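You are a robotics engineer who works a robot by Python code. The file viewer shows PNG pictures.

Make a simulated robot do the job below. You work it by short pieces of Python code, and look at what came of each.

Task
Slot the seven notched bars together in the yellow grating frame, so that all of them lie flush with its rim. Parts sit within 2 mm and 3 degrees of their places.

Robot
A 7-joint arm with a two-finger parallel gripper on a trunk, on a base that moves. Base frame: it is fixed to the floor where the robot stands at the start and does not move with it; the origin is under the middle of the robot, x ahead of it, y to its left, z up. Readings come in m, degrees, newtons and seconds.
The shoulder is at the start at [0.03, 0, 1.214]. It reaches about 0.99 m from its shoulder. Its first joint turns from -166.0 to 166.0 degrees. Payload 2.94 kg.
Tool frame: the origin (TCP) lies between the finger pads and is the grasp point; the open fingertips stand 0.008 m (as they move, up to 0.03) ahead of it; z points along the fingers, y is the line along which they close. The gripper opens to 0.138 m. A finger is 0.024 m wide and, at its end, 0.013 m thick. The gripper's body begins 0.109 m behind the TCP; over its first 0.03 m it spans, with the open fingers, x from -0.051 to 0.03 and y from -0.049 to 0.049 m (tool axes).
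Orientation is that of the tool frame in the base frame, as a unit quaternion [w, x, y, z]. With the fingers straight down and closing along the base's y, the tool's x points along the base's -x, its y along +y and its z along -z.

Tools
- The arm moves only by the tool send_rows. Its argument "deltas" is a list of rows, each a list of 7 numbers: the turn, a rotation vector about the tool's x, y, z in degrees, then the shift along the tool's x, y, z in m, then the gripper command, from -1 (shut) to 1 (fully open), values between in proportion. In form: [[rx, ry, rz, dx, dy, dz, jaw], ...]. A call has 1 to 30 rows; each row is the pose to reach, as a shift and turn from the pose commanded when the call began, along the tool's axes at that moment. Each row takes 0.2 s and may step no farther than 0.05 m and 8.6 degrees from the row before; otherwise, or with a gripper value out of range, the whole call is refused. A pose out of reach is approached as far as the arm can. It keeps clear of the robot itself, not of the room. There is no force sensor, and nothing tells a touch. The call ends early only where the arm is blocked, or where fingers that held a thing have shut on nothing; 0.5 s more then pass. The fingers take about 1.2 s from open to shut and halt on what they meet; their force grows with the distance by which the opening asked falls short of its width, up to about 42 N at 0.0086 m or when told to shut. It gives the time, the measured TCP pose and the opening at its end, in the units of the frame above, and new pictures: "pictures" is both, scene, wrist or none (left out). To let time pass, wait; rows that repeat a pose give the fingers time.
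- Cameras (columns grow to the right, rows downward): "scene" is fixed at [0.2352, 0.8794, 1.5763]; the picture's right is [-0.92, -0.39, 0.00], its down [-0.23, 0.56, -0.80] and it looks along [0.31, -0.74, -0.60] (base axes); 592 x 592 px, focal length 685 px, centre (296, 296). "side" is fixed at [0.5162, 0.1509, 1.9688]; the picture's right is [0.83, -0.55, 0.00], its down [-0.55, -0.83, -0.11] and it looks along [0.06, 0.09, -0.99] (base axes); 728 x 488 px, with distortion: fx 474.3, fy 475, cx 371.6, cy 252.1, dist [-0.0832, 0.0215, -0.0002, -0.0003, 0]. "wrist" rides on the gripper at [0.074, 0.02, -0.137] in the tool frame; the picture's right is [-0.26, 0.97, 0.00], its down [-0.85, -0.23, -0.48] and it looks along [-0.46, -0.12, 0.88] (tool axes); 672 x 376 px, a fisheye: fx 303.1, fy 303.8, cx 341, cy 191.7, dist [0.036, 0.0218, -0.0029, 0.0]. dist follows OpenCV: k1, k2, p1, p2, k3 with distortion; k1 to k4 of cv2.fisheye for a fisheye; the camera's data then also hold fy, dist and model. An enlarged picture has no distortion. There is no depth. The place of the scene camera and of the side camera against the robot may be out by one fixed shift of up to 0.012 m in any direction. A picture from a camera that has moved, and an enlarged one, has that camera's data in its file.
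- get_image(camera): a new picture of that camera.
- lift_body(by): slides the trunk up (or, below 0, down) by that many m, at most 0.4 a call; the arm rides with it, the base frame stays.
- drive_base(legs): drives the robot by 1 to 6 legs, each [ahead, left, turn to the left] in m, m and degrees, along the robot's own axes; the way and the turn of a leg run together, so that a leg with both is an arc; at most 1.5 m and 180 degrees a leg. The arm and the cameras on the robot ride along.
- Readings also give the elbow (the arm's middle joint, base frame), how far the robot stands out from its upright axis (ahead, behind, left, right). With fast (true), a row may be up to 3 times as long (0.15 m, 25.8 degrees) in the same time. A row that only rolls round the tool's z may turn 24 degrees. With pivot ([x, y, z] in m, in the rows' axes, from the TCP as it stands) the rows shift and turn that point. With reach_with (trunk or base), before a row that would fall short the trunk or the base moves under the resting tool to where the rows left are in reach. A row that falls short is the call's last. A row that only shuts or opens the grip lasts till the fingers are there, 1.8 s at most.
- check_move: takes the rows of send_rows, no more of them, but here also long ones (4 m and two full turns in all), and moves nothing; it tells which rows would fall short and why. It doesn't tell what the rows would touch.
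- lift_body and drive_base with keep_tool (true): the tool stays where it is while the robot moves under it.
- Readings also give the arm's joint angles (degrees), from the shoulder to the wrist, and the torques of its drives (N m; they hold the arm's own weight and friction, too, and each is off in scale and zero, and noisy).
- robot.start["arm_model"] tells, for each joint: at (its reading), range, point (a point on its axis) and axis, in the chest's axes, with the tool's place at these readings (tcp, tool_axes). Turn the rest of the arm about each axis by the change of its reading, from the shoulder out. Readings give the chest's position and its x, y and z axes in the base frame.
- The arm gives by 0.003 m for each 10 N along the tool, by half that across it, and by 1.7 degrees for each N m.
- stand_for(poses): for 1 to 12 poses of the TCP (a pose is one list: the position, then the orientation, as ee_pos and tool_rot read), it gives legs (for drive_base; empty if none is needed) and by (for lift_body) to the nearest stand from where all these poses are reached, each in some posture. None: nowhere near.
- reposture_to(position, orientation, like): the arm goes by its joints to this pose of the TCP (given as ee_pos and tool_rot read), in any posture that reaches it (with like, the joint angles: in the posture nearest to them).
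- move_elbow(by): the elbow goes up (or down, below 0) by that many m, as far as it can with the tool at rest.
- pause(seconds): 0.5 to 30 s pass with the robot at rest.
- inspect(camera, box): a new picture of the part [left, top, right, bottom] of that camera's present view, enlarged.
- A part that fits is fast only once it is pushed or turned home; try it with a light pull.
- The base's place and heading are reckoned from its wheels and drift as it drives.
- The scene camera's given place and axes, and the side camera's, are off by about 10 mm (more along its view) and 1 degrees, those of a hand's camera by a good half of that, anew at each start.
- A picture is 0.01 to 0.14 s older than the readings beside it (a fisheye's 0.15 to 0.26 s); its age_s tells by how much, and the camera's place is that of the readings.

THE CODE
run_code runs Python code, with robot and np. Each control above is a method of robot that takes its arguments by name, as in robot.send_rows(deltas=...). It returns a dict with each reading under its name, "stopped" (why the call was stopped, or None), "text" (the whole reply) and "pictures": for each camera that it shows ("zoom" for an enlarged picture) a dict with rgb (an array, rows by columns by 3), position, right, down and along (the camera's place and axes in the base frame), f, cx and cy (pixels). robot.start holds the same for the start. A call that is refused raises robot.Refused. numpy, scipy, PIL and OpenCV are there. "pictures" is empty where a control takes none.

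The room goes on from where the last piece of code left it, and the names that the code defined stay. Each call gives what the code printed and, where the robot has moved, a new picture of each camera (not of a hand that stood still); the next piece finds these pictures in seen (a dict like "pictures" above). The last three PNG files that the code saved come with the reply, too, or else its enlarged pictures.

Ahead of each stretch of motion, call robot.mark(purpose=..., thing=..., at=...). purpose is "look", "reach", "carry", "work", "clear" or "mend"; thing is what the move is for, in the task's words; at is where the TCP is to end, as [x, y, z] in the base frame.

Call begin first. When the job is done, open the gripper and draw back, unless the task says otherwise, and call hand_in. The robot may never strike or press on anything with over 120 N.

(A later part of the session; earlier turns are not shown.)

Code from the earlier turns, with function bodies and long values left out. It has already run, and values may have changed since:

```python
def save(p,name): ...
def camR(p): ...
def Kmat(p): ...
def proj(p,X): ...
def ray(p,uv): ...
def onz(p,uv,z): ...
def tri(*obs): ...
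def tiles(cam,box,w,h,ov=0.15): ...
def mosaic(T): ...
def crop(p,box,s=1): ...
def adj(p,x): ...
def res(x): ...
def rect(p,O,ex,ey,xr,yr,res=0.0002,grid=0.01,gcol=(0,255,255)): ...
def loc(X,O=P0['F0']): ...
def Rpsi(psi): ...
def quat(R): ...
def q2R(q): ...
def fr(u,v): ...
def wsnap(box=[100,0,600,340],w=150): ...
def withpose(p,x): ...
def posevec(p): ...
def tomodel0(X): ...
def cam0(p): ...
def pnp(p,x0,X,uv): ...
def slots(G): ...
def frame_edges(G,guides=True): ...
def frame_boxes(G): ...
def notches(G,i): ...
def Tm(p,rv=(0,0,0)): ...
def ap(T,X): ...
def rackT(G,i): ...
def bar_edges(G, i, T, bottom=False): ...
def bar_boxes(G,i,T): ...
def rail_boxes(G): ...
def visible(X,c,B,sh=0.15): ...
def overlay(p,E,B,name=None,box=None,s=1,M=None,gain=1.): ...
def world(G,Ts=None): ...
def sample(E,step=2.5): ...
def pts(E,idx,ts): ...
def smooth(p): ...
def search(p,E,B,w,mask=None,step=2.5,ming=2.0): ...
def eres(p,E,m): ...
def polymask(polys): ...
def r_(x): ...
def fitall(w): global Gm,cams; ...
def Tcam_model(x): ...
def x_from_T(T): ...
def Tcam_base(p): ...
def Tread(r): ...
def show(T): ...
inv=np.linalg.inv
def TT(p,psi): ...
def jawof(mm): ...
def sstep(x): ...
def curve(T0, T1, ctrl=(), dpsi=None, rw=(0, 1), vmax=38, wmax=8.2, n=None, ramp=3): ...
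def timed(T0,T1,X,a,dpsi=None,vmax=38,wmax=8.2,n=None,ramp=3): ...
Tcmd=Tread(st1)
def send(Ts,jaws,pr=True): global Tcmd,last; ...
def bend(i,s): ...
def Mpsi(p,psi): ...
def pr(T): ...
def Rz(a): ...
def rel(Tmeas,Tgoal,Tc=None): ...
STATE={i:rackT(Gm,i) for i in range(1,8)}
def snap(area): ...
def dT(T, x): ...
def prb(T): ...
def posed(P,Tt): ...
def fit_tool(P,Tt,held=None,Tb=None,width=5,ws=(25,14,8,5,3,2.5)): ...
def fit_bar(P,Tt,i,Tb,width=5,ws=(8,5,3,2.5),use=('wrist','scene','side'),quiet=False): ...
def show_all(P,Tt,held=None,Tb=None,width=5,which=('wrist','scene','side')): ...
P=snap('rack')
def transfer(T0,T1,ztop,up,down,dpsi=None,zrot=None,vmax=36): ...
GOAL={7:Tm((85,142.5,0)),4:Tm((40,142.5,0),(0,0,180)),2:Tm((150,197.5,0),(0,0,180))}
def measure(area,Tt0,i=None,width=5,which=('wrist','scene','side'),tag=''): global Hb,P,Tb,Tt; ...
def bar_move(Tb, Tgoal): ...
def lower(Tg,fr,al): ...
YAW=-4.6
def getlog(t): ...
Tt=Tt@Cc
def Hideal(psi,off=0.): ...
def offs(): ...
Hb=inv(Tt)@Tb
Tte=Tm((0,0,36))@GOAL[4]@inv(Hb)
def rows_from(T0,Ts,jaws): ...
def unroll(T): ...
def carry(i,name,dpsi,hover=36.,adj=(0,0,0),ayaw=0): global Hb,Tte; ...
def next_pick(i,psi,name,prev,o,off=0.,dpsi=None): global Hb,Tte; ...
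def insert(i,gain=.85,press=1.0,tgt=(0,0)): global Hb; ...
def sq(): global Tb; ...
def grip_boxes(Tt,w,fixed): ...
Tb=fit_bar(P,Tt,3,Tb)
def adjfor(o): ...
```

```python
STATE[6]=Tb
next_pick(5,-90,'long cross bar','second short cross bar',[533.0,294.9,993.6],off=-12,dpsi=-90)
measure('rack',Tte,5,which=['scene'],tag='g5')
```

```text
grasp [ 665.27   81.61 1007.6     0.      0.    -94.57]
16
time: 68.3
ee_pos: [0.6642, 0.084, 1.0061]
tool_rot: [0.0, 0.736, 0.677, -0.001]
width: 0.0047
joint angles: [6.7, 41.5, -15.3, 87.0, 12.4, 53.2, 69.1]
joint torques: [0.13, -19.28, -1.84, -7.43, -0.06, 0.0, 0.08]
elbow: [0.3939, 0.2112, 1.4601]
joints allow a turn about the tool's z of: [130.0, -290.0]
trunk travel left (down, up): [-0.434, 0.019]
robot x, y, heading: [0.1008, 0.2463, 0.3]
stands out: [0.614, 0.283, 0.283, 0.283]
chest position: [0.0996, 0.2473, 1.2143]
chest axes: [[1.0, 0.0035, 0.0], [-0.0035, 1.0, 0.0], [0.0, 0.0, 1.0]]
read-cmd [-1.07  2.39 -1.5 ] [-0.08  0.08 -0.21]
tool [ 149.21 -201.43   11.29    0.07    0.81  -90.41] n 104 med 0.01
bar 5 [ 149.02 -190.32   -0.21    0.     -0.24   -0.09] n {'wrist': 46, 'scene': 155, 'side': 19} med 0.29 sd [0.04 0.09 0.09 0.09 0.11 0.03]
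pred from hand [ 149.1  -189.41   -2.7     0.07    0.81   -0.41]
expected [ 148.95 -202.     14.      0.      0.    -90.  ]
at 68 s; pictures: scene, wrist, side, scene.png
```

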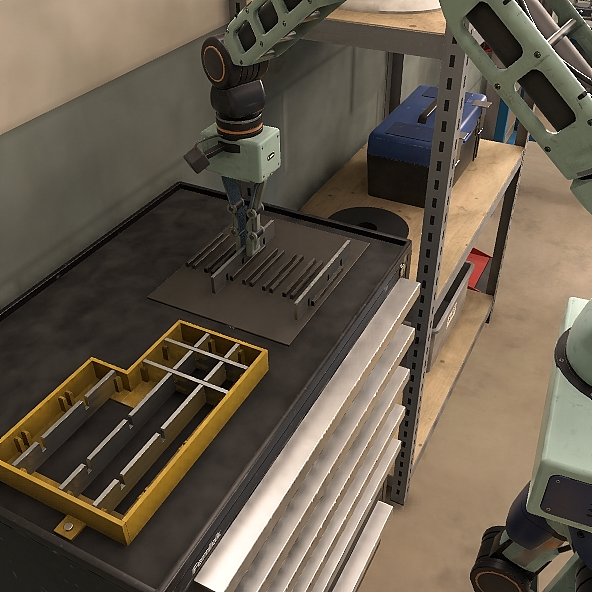

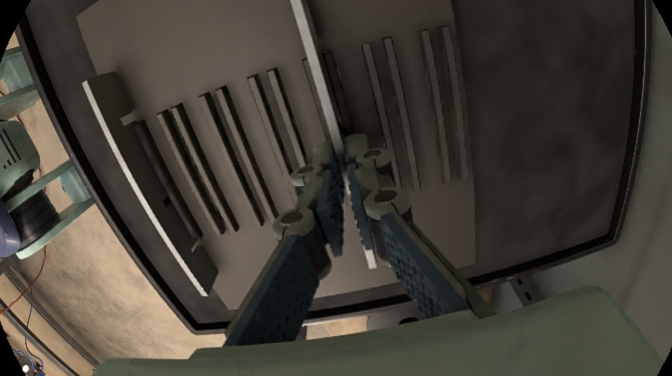

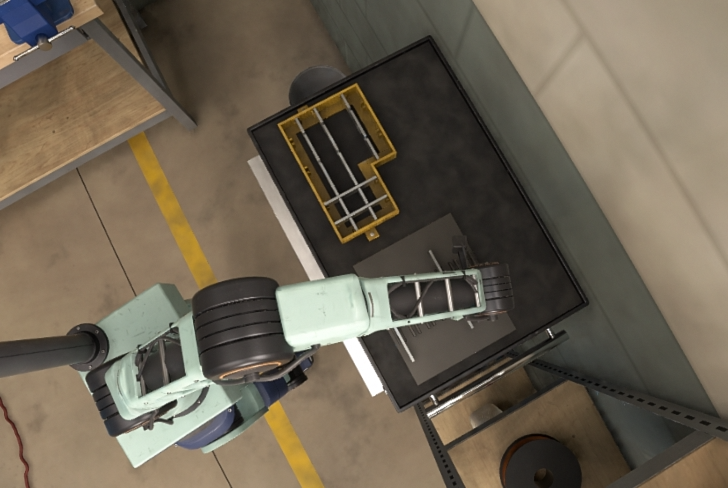

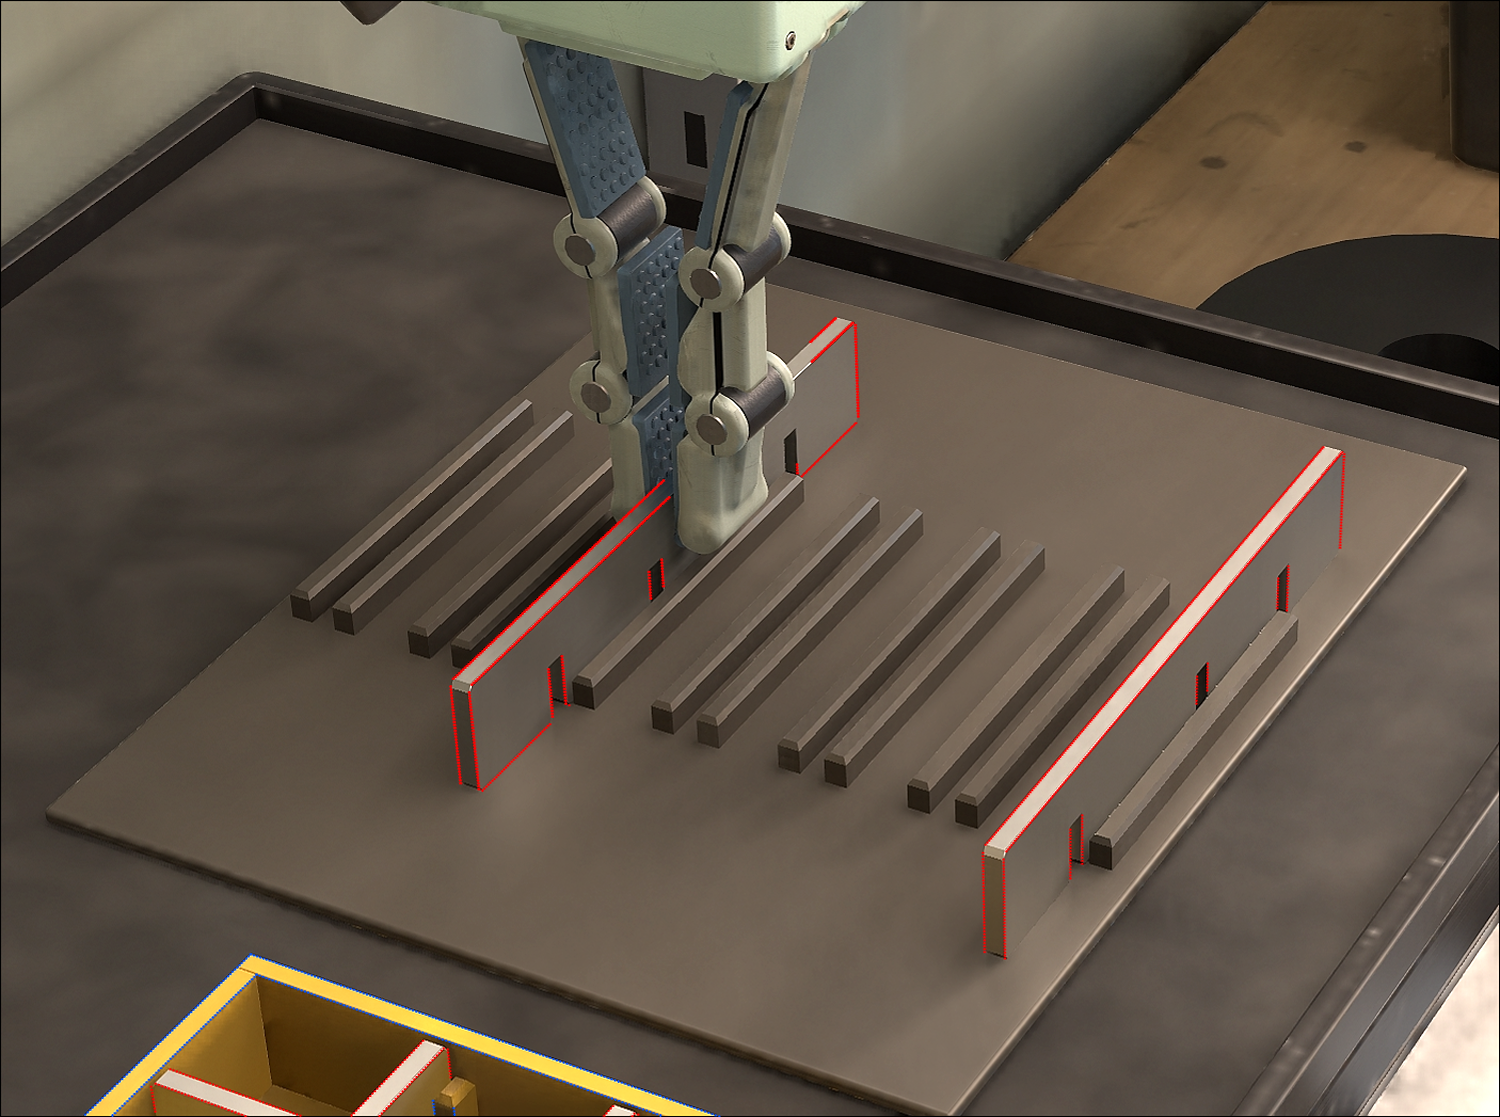

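```python
Tt=Tm((0,0,-.6))@Tte;Tb=STATE[5].copy();sq();carry(5,'long cross bar',90,adj=adjfor([532.3,295.2]),ayaw=.1)
measure('frame',Tte,5,which=['wrist','scene'],tag='h5');Tb2=fit_bar(P,Tt,5,Tb,use=('scene','side'))
STATE[5]=Tb
for j in(7,4,2,3,6): STATE[j]=fit_bar(P,Tt,j,STATE[j],ws=(3,2.5))
```

```text
[ 652.59  456.07 1043.6     0.      0.     -4.47]
17
time: 72.2
ee_pos: [0.6528, 0.4574, 1.042]
tool_rot: [0.003, 0.04, 0.999, 0.0]
width: 0.0047
joint angles: [-17.4, 38.1, 6.4, 85.0, -4.8, 56.8, 29.9]
joint torques: [0.43, -19.54, 1.2, -8.82, -0.05, 0.11, 0.08]
elbow: [0.3675, 0.326, 1.4771]
joints allow a turn about the tool's z of: [180.0, -230.0]
trunk travel left (down, up): [-0.434, 0.019]
robot x, y, heading: [0.1008, 0.2463, 0.3]
stands out: [0.604, 0.283, 0.283, 0.283]
chest position: [0.0999, 0.2474, 1.2143]
chest axes: [[1.0, 0.0035, -0.0003], [-0.0035, 1.0, -0.0001], [0.0003, 0.0001, 1.0]]
read-cmd [ 0.21  1.33 -1.6 ] [-0.01 -0.34 -0.12]
tool [106.52 171.41  49.62   0.25  -0.19   0.06] n 1205 med 0.25
bar 5 [ 96.19 171.37  36.07   0.33  -0.17  90.02] n {'wrist': 70, 'scene': 199, 'side': 176} med 0.27 sd [0.05 0.03 0.05 0.07 0.06 0.02]
pred from hand [ 94.56 171.45  36.18   0.25  -0.19  90.06]
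expected [107.  170.   49.4   0.    0.    0. ]
bar 5 [ 96.17 171.48  36.13   0.12  -0.13  89.98] n {'scene': 198, 'side': 176} med 0.26 sd [0.04 0.05 0.06 0.09 0.05 0.02]
bar 7 [ 84.79 142.89  -0.04   0.    -0.28   0.03] n {'wrist': 341, 'scene': 313, 'side': 233} med 0.25 sd [0.02 0.05 0.04 0.02 0.08 0.01]
bar 4 [ 40.13 142.6   -0.     0.02  -0.46 179.88] n {'wrist': 334, 'scene': 321, 'side': 210} med 0.13 sd [0.01 0.05 0.03 0.02 0.09 0.01]
bar 2 [149.85 197.84  -0.01  -0.03  -0.6  179.89] n {'wrist': 98, 'scene': 172, 'side': 79} med 0.22 sd [0.04 0.04 0.07 0.09 0.1  0.05]
bar 3 [67.05 40.12  0.29 -0.16 -0.09 90.36] n {'wrist': 151, 'scene': 124, 'side': 134} med 0.26 sd [0.05 0.04 0.05 0.08 0.08 0.05]
bar 6 [ 66.89  85.43   0.25  -0.17  -0.16 -89.91] n {'wrist': 145, 'scene': 119, 'side': 127} med 0.26 sd [0.07 0.03 0.05 0.07 0.09 0.05]
at 72 s; pictures: scene, wrist, side, wrist.png, scene.png
```

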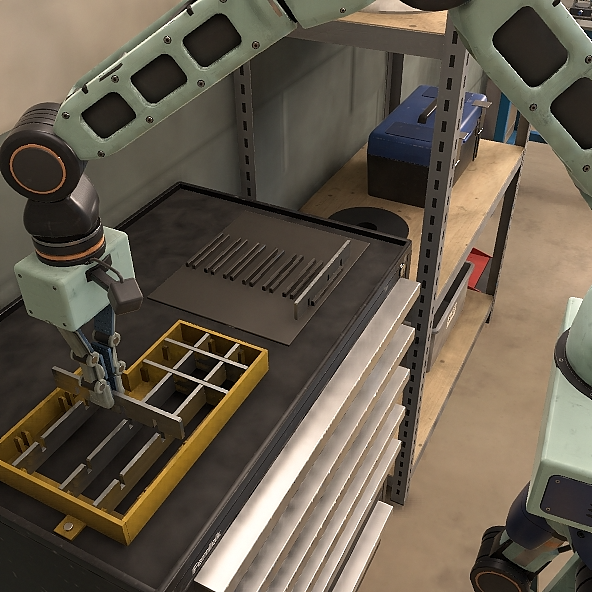

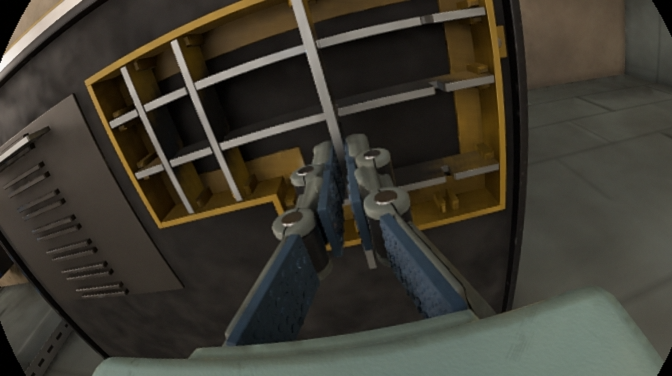

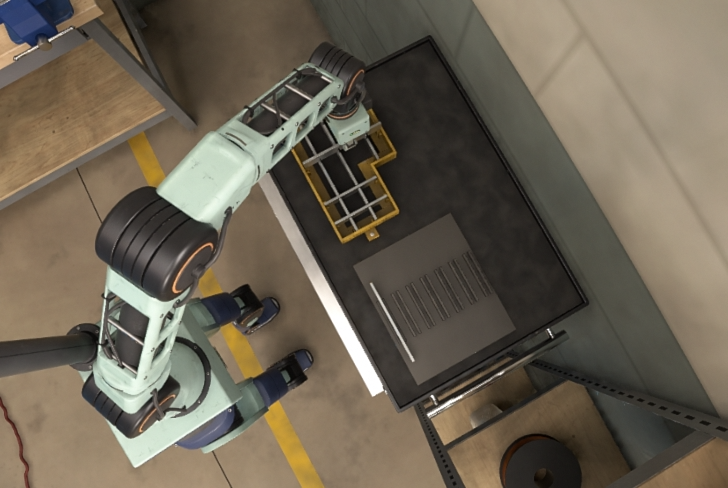

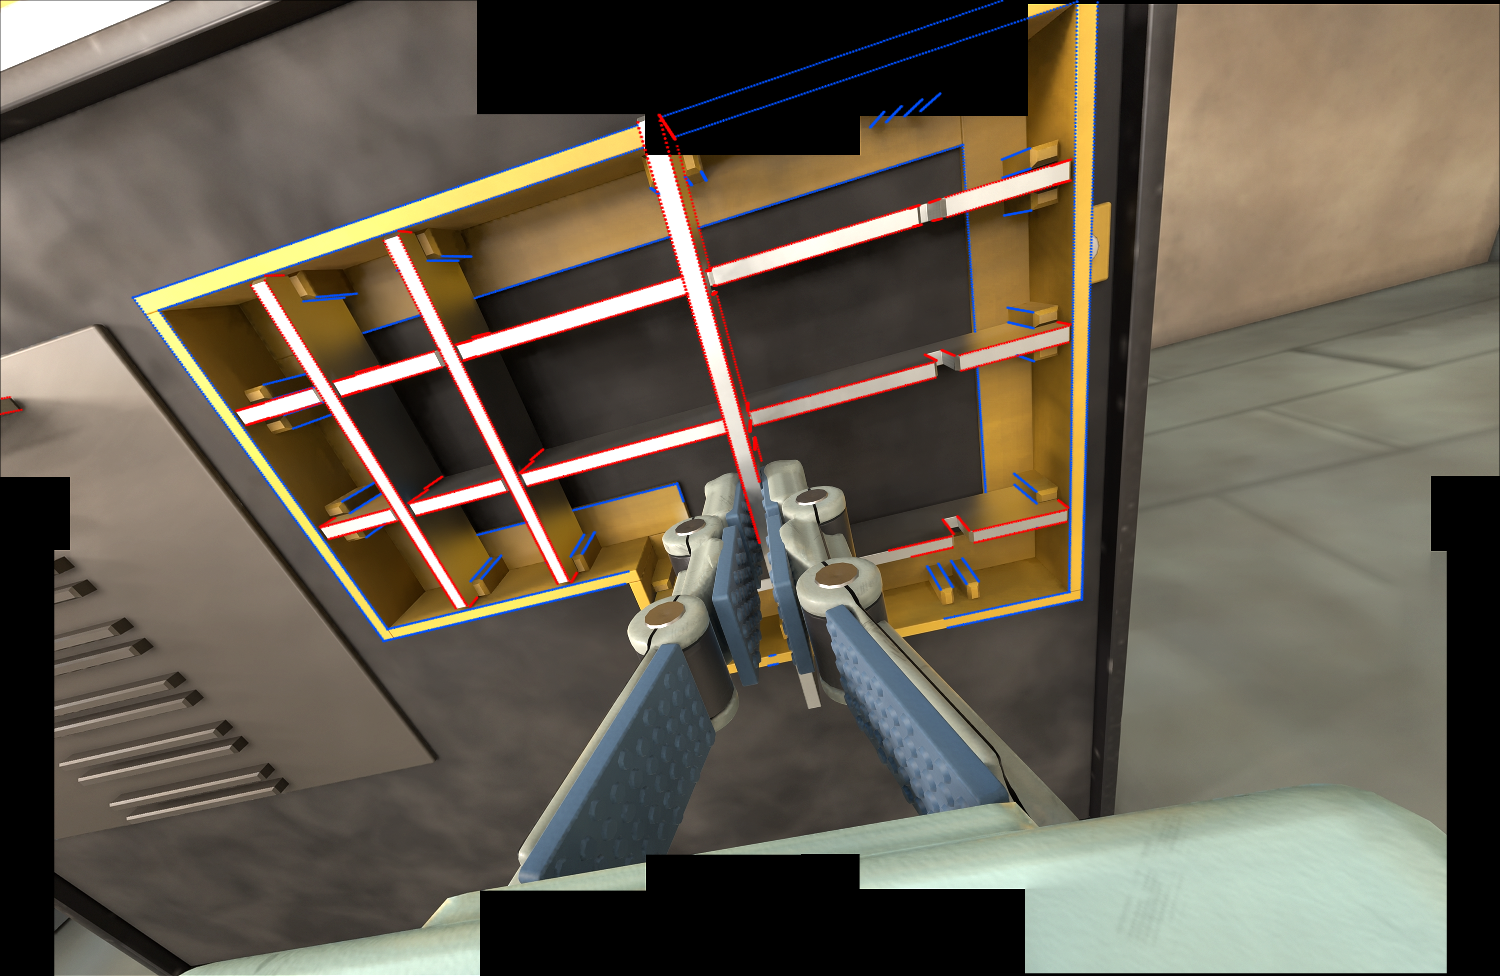

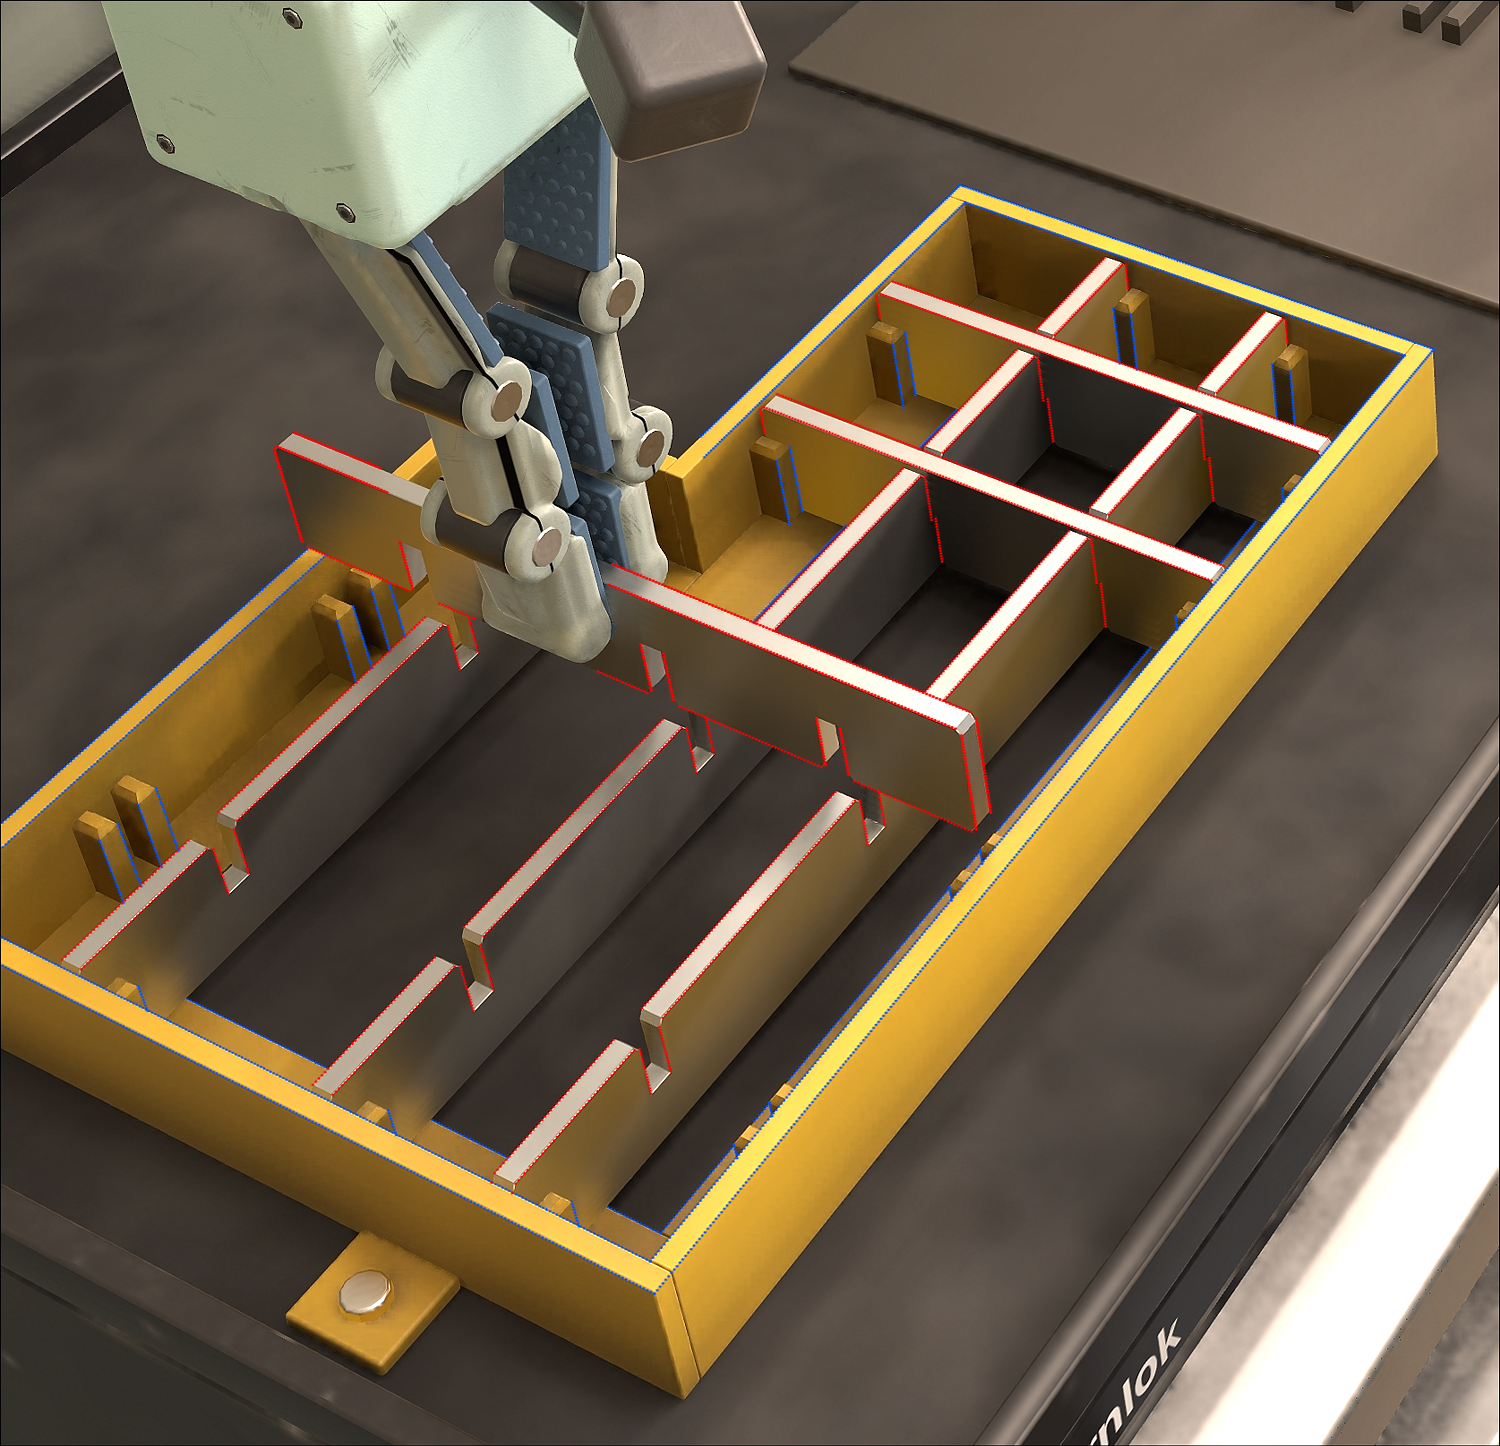

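```python
insert(5,gain=.8,press=1.3,tgt=(.1,.2))
measure('frame',GOAL[5]@inv(Hb),5,which=['scene'],tag='s5');Tb2=fit_bar(P,Tt,5,Tb,use=('scene','side'))
```

```text
time: 74.2
ee_pos: [0.6516, 0.4561, 1.0063]
tool_rot: [0.001, 0.04, 0.999, -0.001]
width: 0.0047
joint angles: [-17.6, 41.1, 6.0, 86.3, -5.1, 52.8, 30.1]
joint torques: [0.85, -18.28, 0.8, -7.5, -0.16, 0.42, -0.04]
elbow: [0.3799, 0.3336, 1.4614]
joints allow a turn about the tool's z of: [180.0, -230.0]
trunk travel left (down, up): [-0.434, 0.019]
robot x, y, heading: [0.1007, 0.2463, 0.3]
stands out: [0.603, 0.283, 0.283, 0.283]
chest position: [0.1004, 0.247, 1.2141]
chest axes: [[1.0, 0.0035, 0.0003], [-0.0035, 1.0, -0.0001], [-0.0003, 0.0001, 1.0]]
read-cmd [-0.08  0.87  0.1 ] [-0.02 -0.26 -0.1 ]
tool [106.47 169.65  13.17  -0.01   0.25  -0.03] n 1106 med 0.45
bar 5 [ 95.1  169.65   0.27   0.1   -0.13  90.05] n {'wrist': 80, 'scene': 91, 'side': 114} med 0.26 sd [0.08 0.03 0.08 0.07 0.07 0.03]
pred from hand [ 96.03 169.56  -0.29   0.07   0.27  89.93]
expected [105.37 170.11  13.52  -0.08  -0.02   0.04]
bar 5 [ 95.01 169.69   0.28   0.17  -0.11  90.04] n {'scene': 91, 'side': 114} med 0.27 sd [0.09 0.05 0.09 0.19 0.07 0.03]
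at 74 s; pictures: scene, wrist, side, scene.png
```

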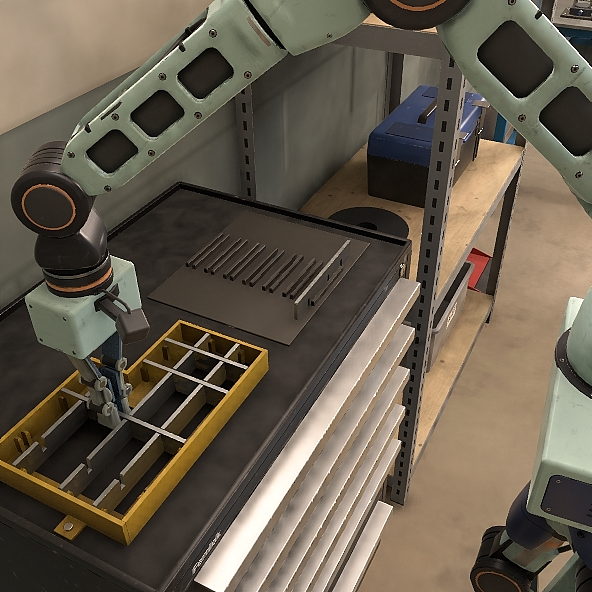

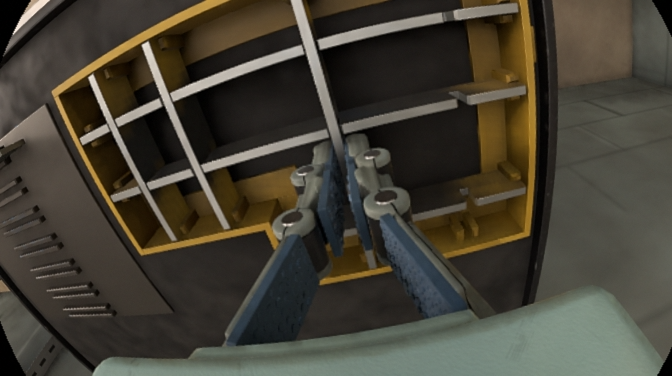

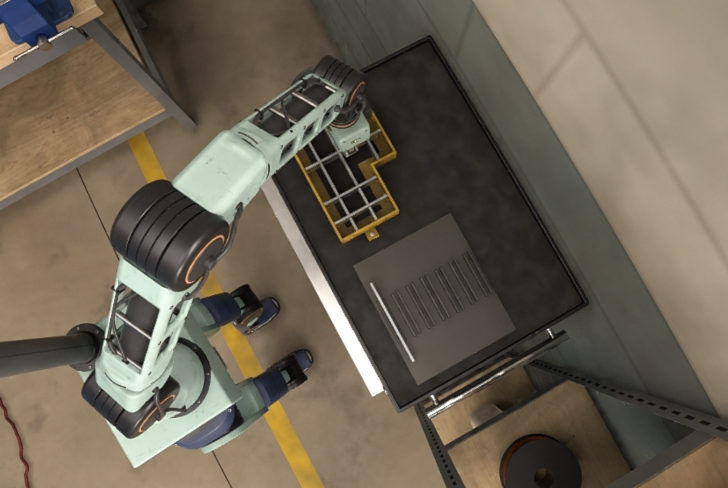

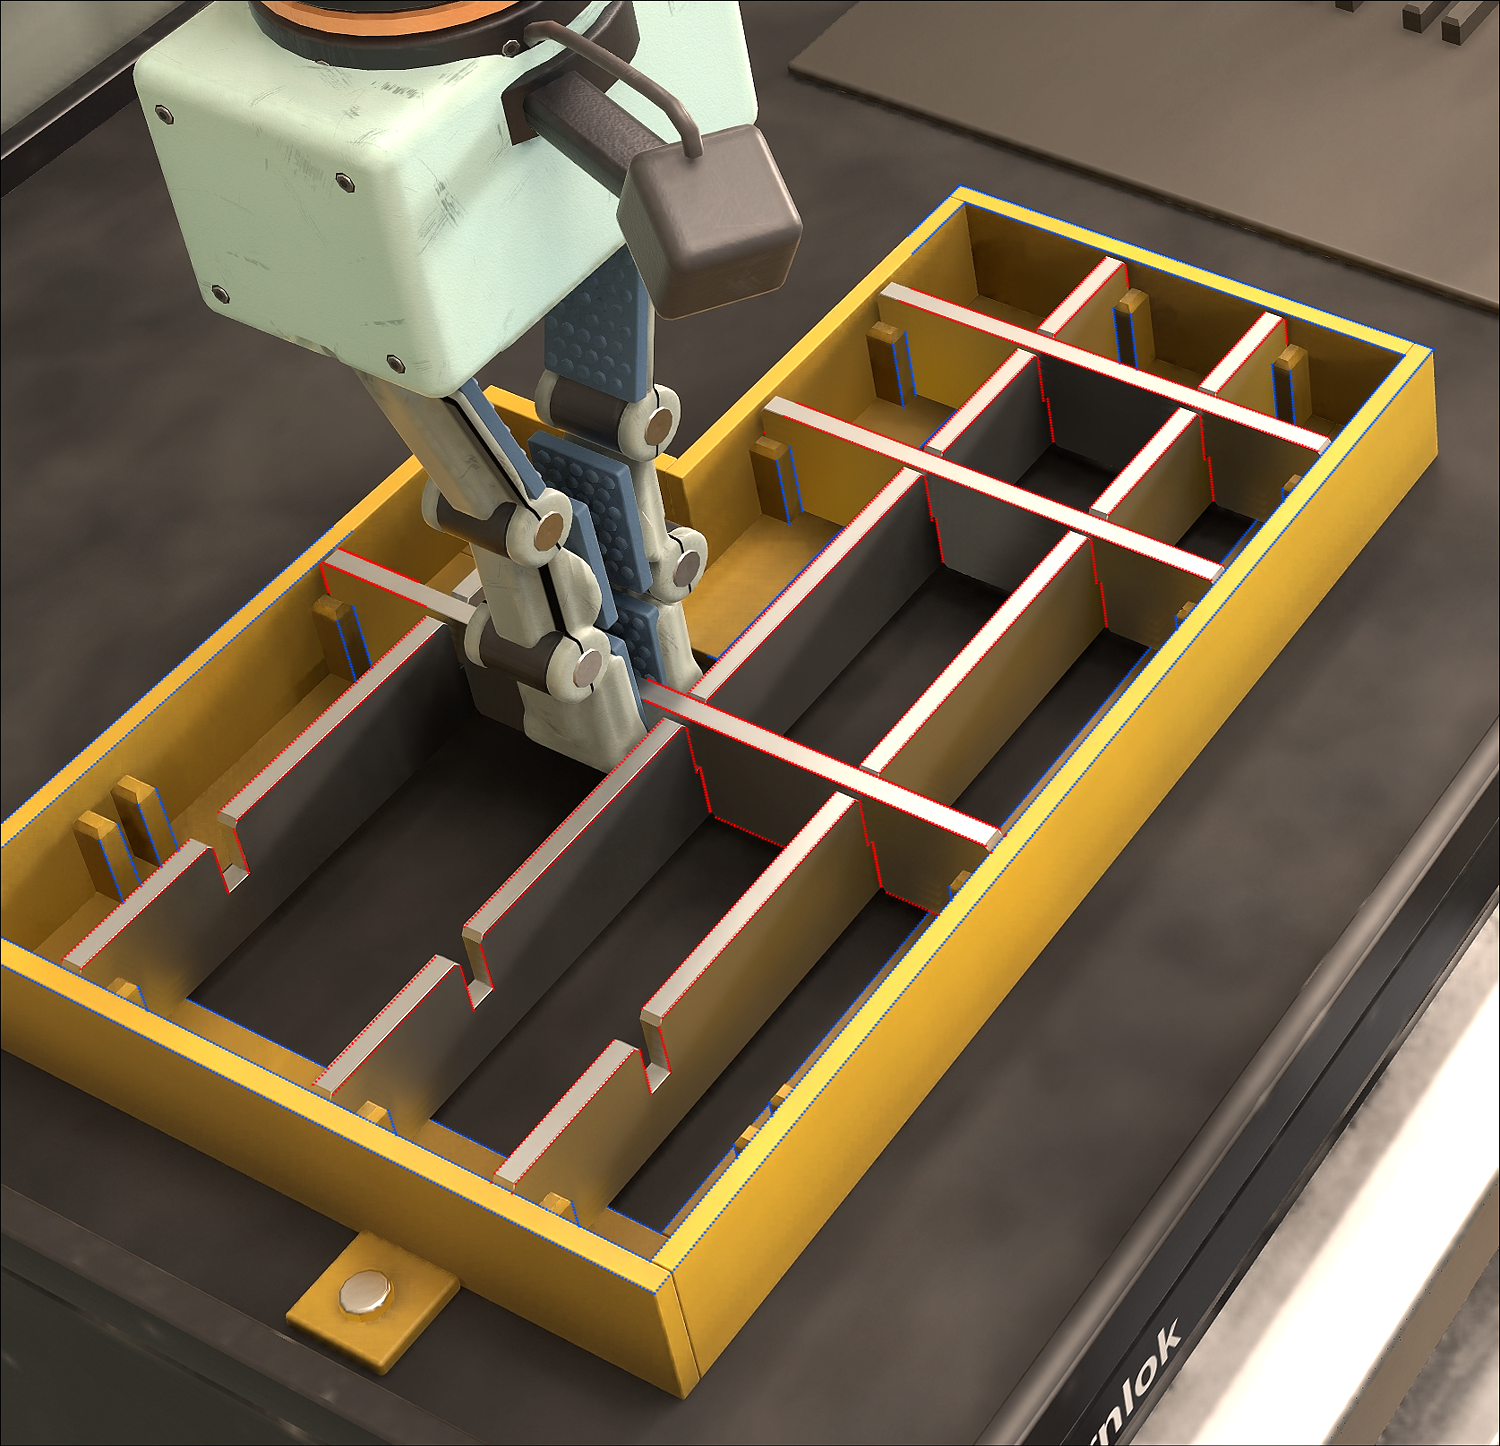

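```python
STATE[5]=Tb
for j in(7,4,2): STATE[j]=fit_bar(P,Tt,j,STATE[j],ws=(3,2.5))
next_pick(1,90,'last long cross bar','long cross bar',[532.4,293.9,994.0],off=12,dpsi=90)
save(robot.inspect(camera='scene',box=[265,215,375,325])['pictures']['zoom'],'a.png')
```

```text
bar 7 [ 85.06 142.55  -0.09   0.04  -0.07  -0.02] n {'wrist': 343, 'scene': 331, 'side': 213} med 0.2 sd [0.02 0.05 0.04 0.03 0.07 0.01]
bar 4 [ 40.1  142.55   0.02   0.01  -0.77 179.88] n {'wrist': 370, 'scene': 337, 'side': 200} med 0.22 sd [0.01 0.05 0.02 0.02 0.06 0.  ]
bar 2 [150.01 197.52   0.02  -0.03  -0.5  179.97] n {'wrist': 96, 'scene': 148, 'side': 59} med 0.24 sd [0.05 0.05 0.08 0.09 0.16 0.05]
grasp [ 531.03  115.43 1008.      0.      0.     85.43]
17
time: 79.5
ee_pos: [0.5307, 0.1174, 1.0057]
tool_rot: [0.0, -0.678, 0.735, 0.001]
width: 0.0049
joint angles: [32.8, 24.4, 17.1, 117.7, -11.0, 39.5, -93.8]
joint torques: [-0.14, -13.0, 1.43, -6.26, -0.16, -0.01, 0.1]
elbow: [0.2867, 0.1609, 1.5291]
joints allow a turn about the tool's z of: [330.0, -120.0]
trunk travel left (down, up): [-0.434, 0.019]
robot x, y, heading: [0.1008, 0.2463, 0.3]
stands out: [0.479, 0.283, 0.283, 0.283]
chest position: [0.1008, 0.2469, 1.214]
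chest axes: [[1.0, 0.0035, -0.0001], [-0.0035, 1.0, 0.0], [0.0001, 0.0, 1.0]]
read-cmd [-0.33  1.97 -2.3 ] [ 0.08  0.08 -0.05]
at 80 s; pictures: scene, wrist, side, a.png
```

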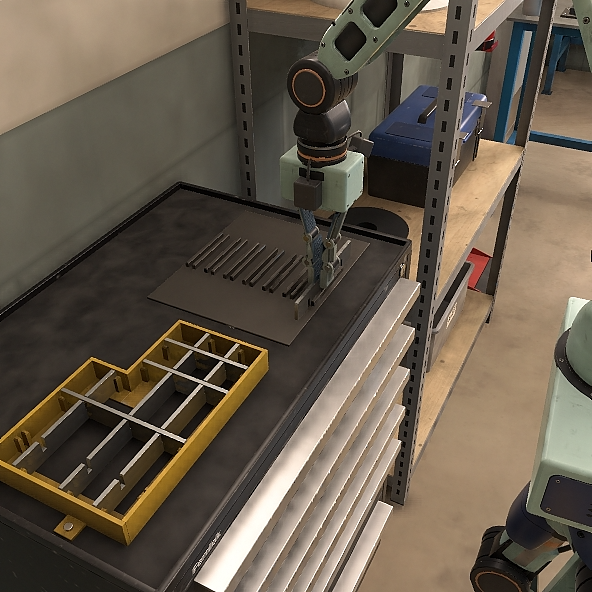

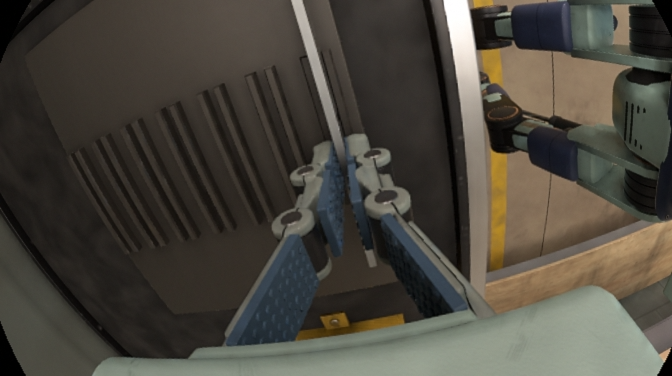

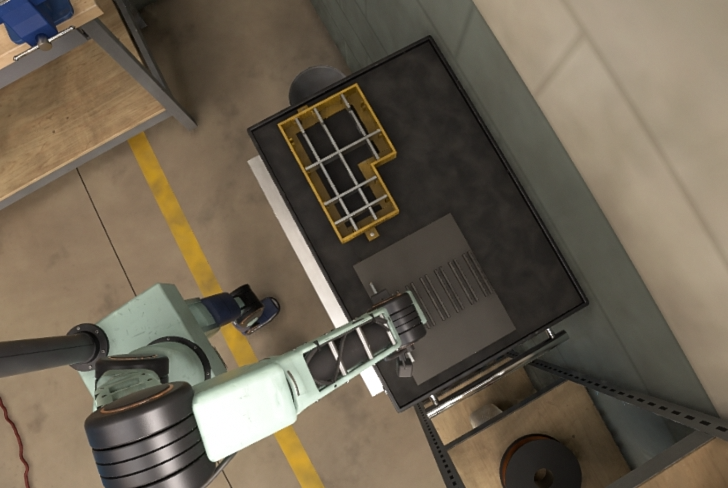

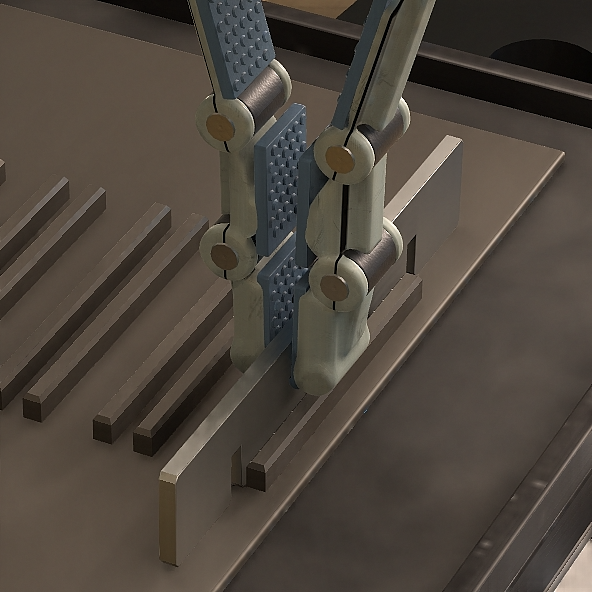

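```python
Tt=Tm((0,0,-1.))@Tte;Tb=STATE[1].copy();sq();carry(1,'last long cross bar',-90,adj=adjfor([532.0,294.7]),ayaw=.1)
measure('frame',Tte,1,which=['wrist','scene'],tag='h1');Tb2=fit_bar(P,Tt,1,Tb,use=('scene','side'))
STATE[1]=Tb
for j in(7,4,2,5): STATE[j]=fit_bar(P,Tt,j,STATE[j],ws=(3,2.5))
```

```text
[ 657.9   525.35 1044.      0.      0.     -4.47]
18
time: 83.6
ee_pos: [0.6569, 0.5289, 1.0441]
tool_rot: [0.001, 0.04, 0.999, 0.0]
width: 0.0049
joint angles: [-22.4, 43.5, 9.1, 75.2, -7.4, 61.7, 37.2]
joint torques: [1.01, -21.01, 1.49, -8.74, -0.18, -0.05, 0.04]
elbow: [0.3782, 0.3574, 1.4492]
joints allow a turn about the tool's z of: [170.0, -240.0]
trunk travel left (down, up): [-0.434, 0.019]
robot x, y, heading: [0.1008, 0.2463, 0.3]
stands out: [0.609, 0.283, 0.329, 0.283]
chest position: [0.1008, 0.247, 1.2136]
chest axes: [[1.0, 0.0035, -0.0001], [-0.0035, 1.0, -0.0002], [0.0001, 0.0002, 1.0]]
read-cmd [-1.    3.55  0.1 ] [-0.   -0.11 -0.12]
tool [106.25 241.43  49.73  -0.18  -0.1    0.11] n 1187 med 0.25
bar 1 [ 93.76 241.38  37.31  -0.54  -0.24 -89.9 ] n {'wrist': 83, 'scene': 180, 'side': 203} med 0.26 sd [0.04 0.03 0.05 0.07 0.06 0.02]
pred from hand [ 94.28 241.37  36.71  -0.18  -0.1  -89.89]
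expected [107. 240.  49.   0.   0.   0.]
bar 1 [ 93.8  241.37  37.28  -0.61  -0.25 -89.89] n {'scene': 180, 'side': 203} med 0.26 sd [0.04 0.04 0.06 0.08 0.06 0.02]
bar 7 [ 85.   142.59   0.     0.01  -0.27  -0.05] n {'wrist': 324, 'scene': 306, 'side': 310} med 0.24 sd [0.02 0.06 0.04 0.03 0.08 0.01]
bar 4 [ 40.11 142.59   0.03   0.01  -0.45 179.88] n {'wrist': 326, 'scene': 312, 'side': 319} med 0.17 sd [0.01 0.06 0.03 0.02 0.09 0.01]
bar 2 [ 149.93  197.65    0.11    0.04   -0.51 -179.98] n {'wrist': 67, 'scene': 127, 'side': 187} med 0.25 sd [0.04 0.07 0.06 0.07 0.12 0.05]
bar 5 [ 95.42 169.68   0.31  -0.18  -0.17  90.09] n {'wrist': 155, 'scene': 114, 'side': 196} med 0.32 sd [0.05 0.03 0.06 0.06 0.07 0.03]
at 84 s; pictures: scene, wrist, side, wrist.png, scene.png
```

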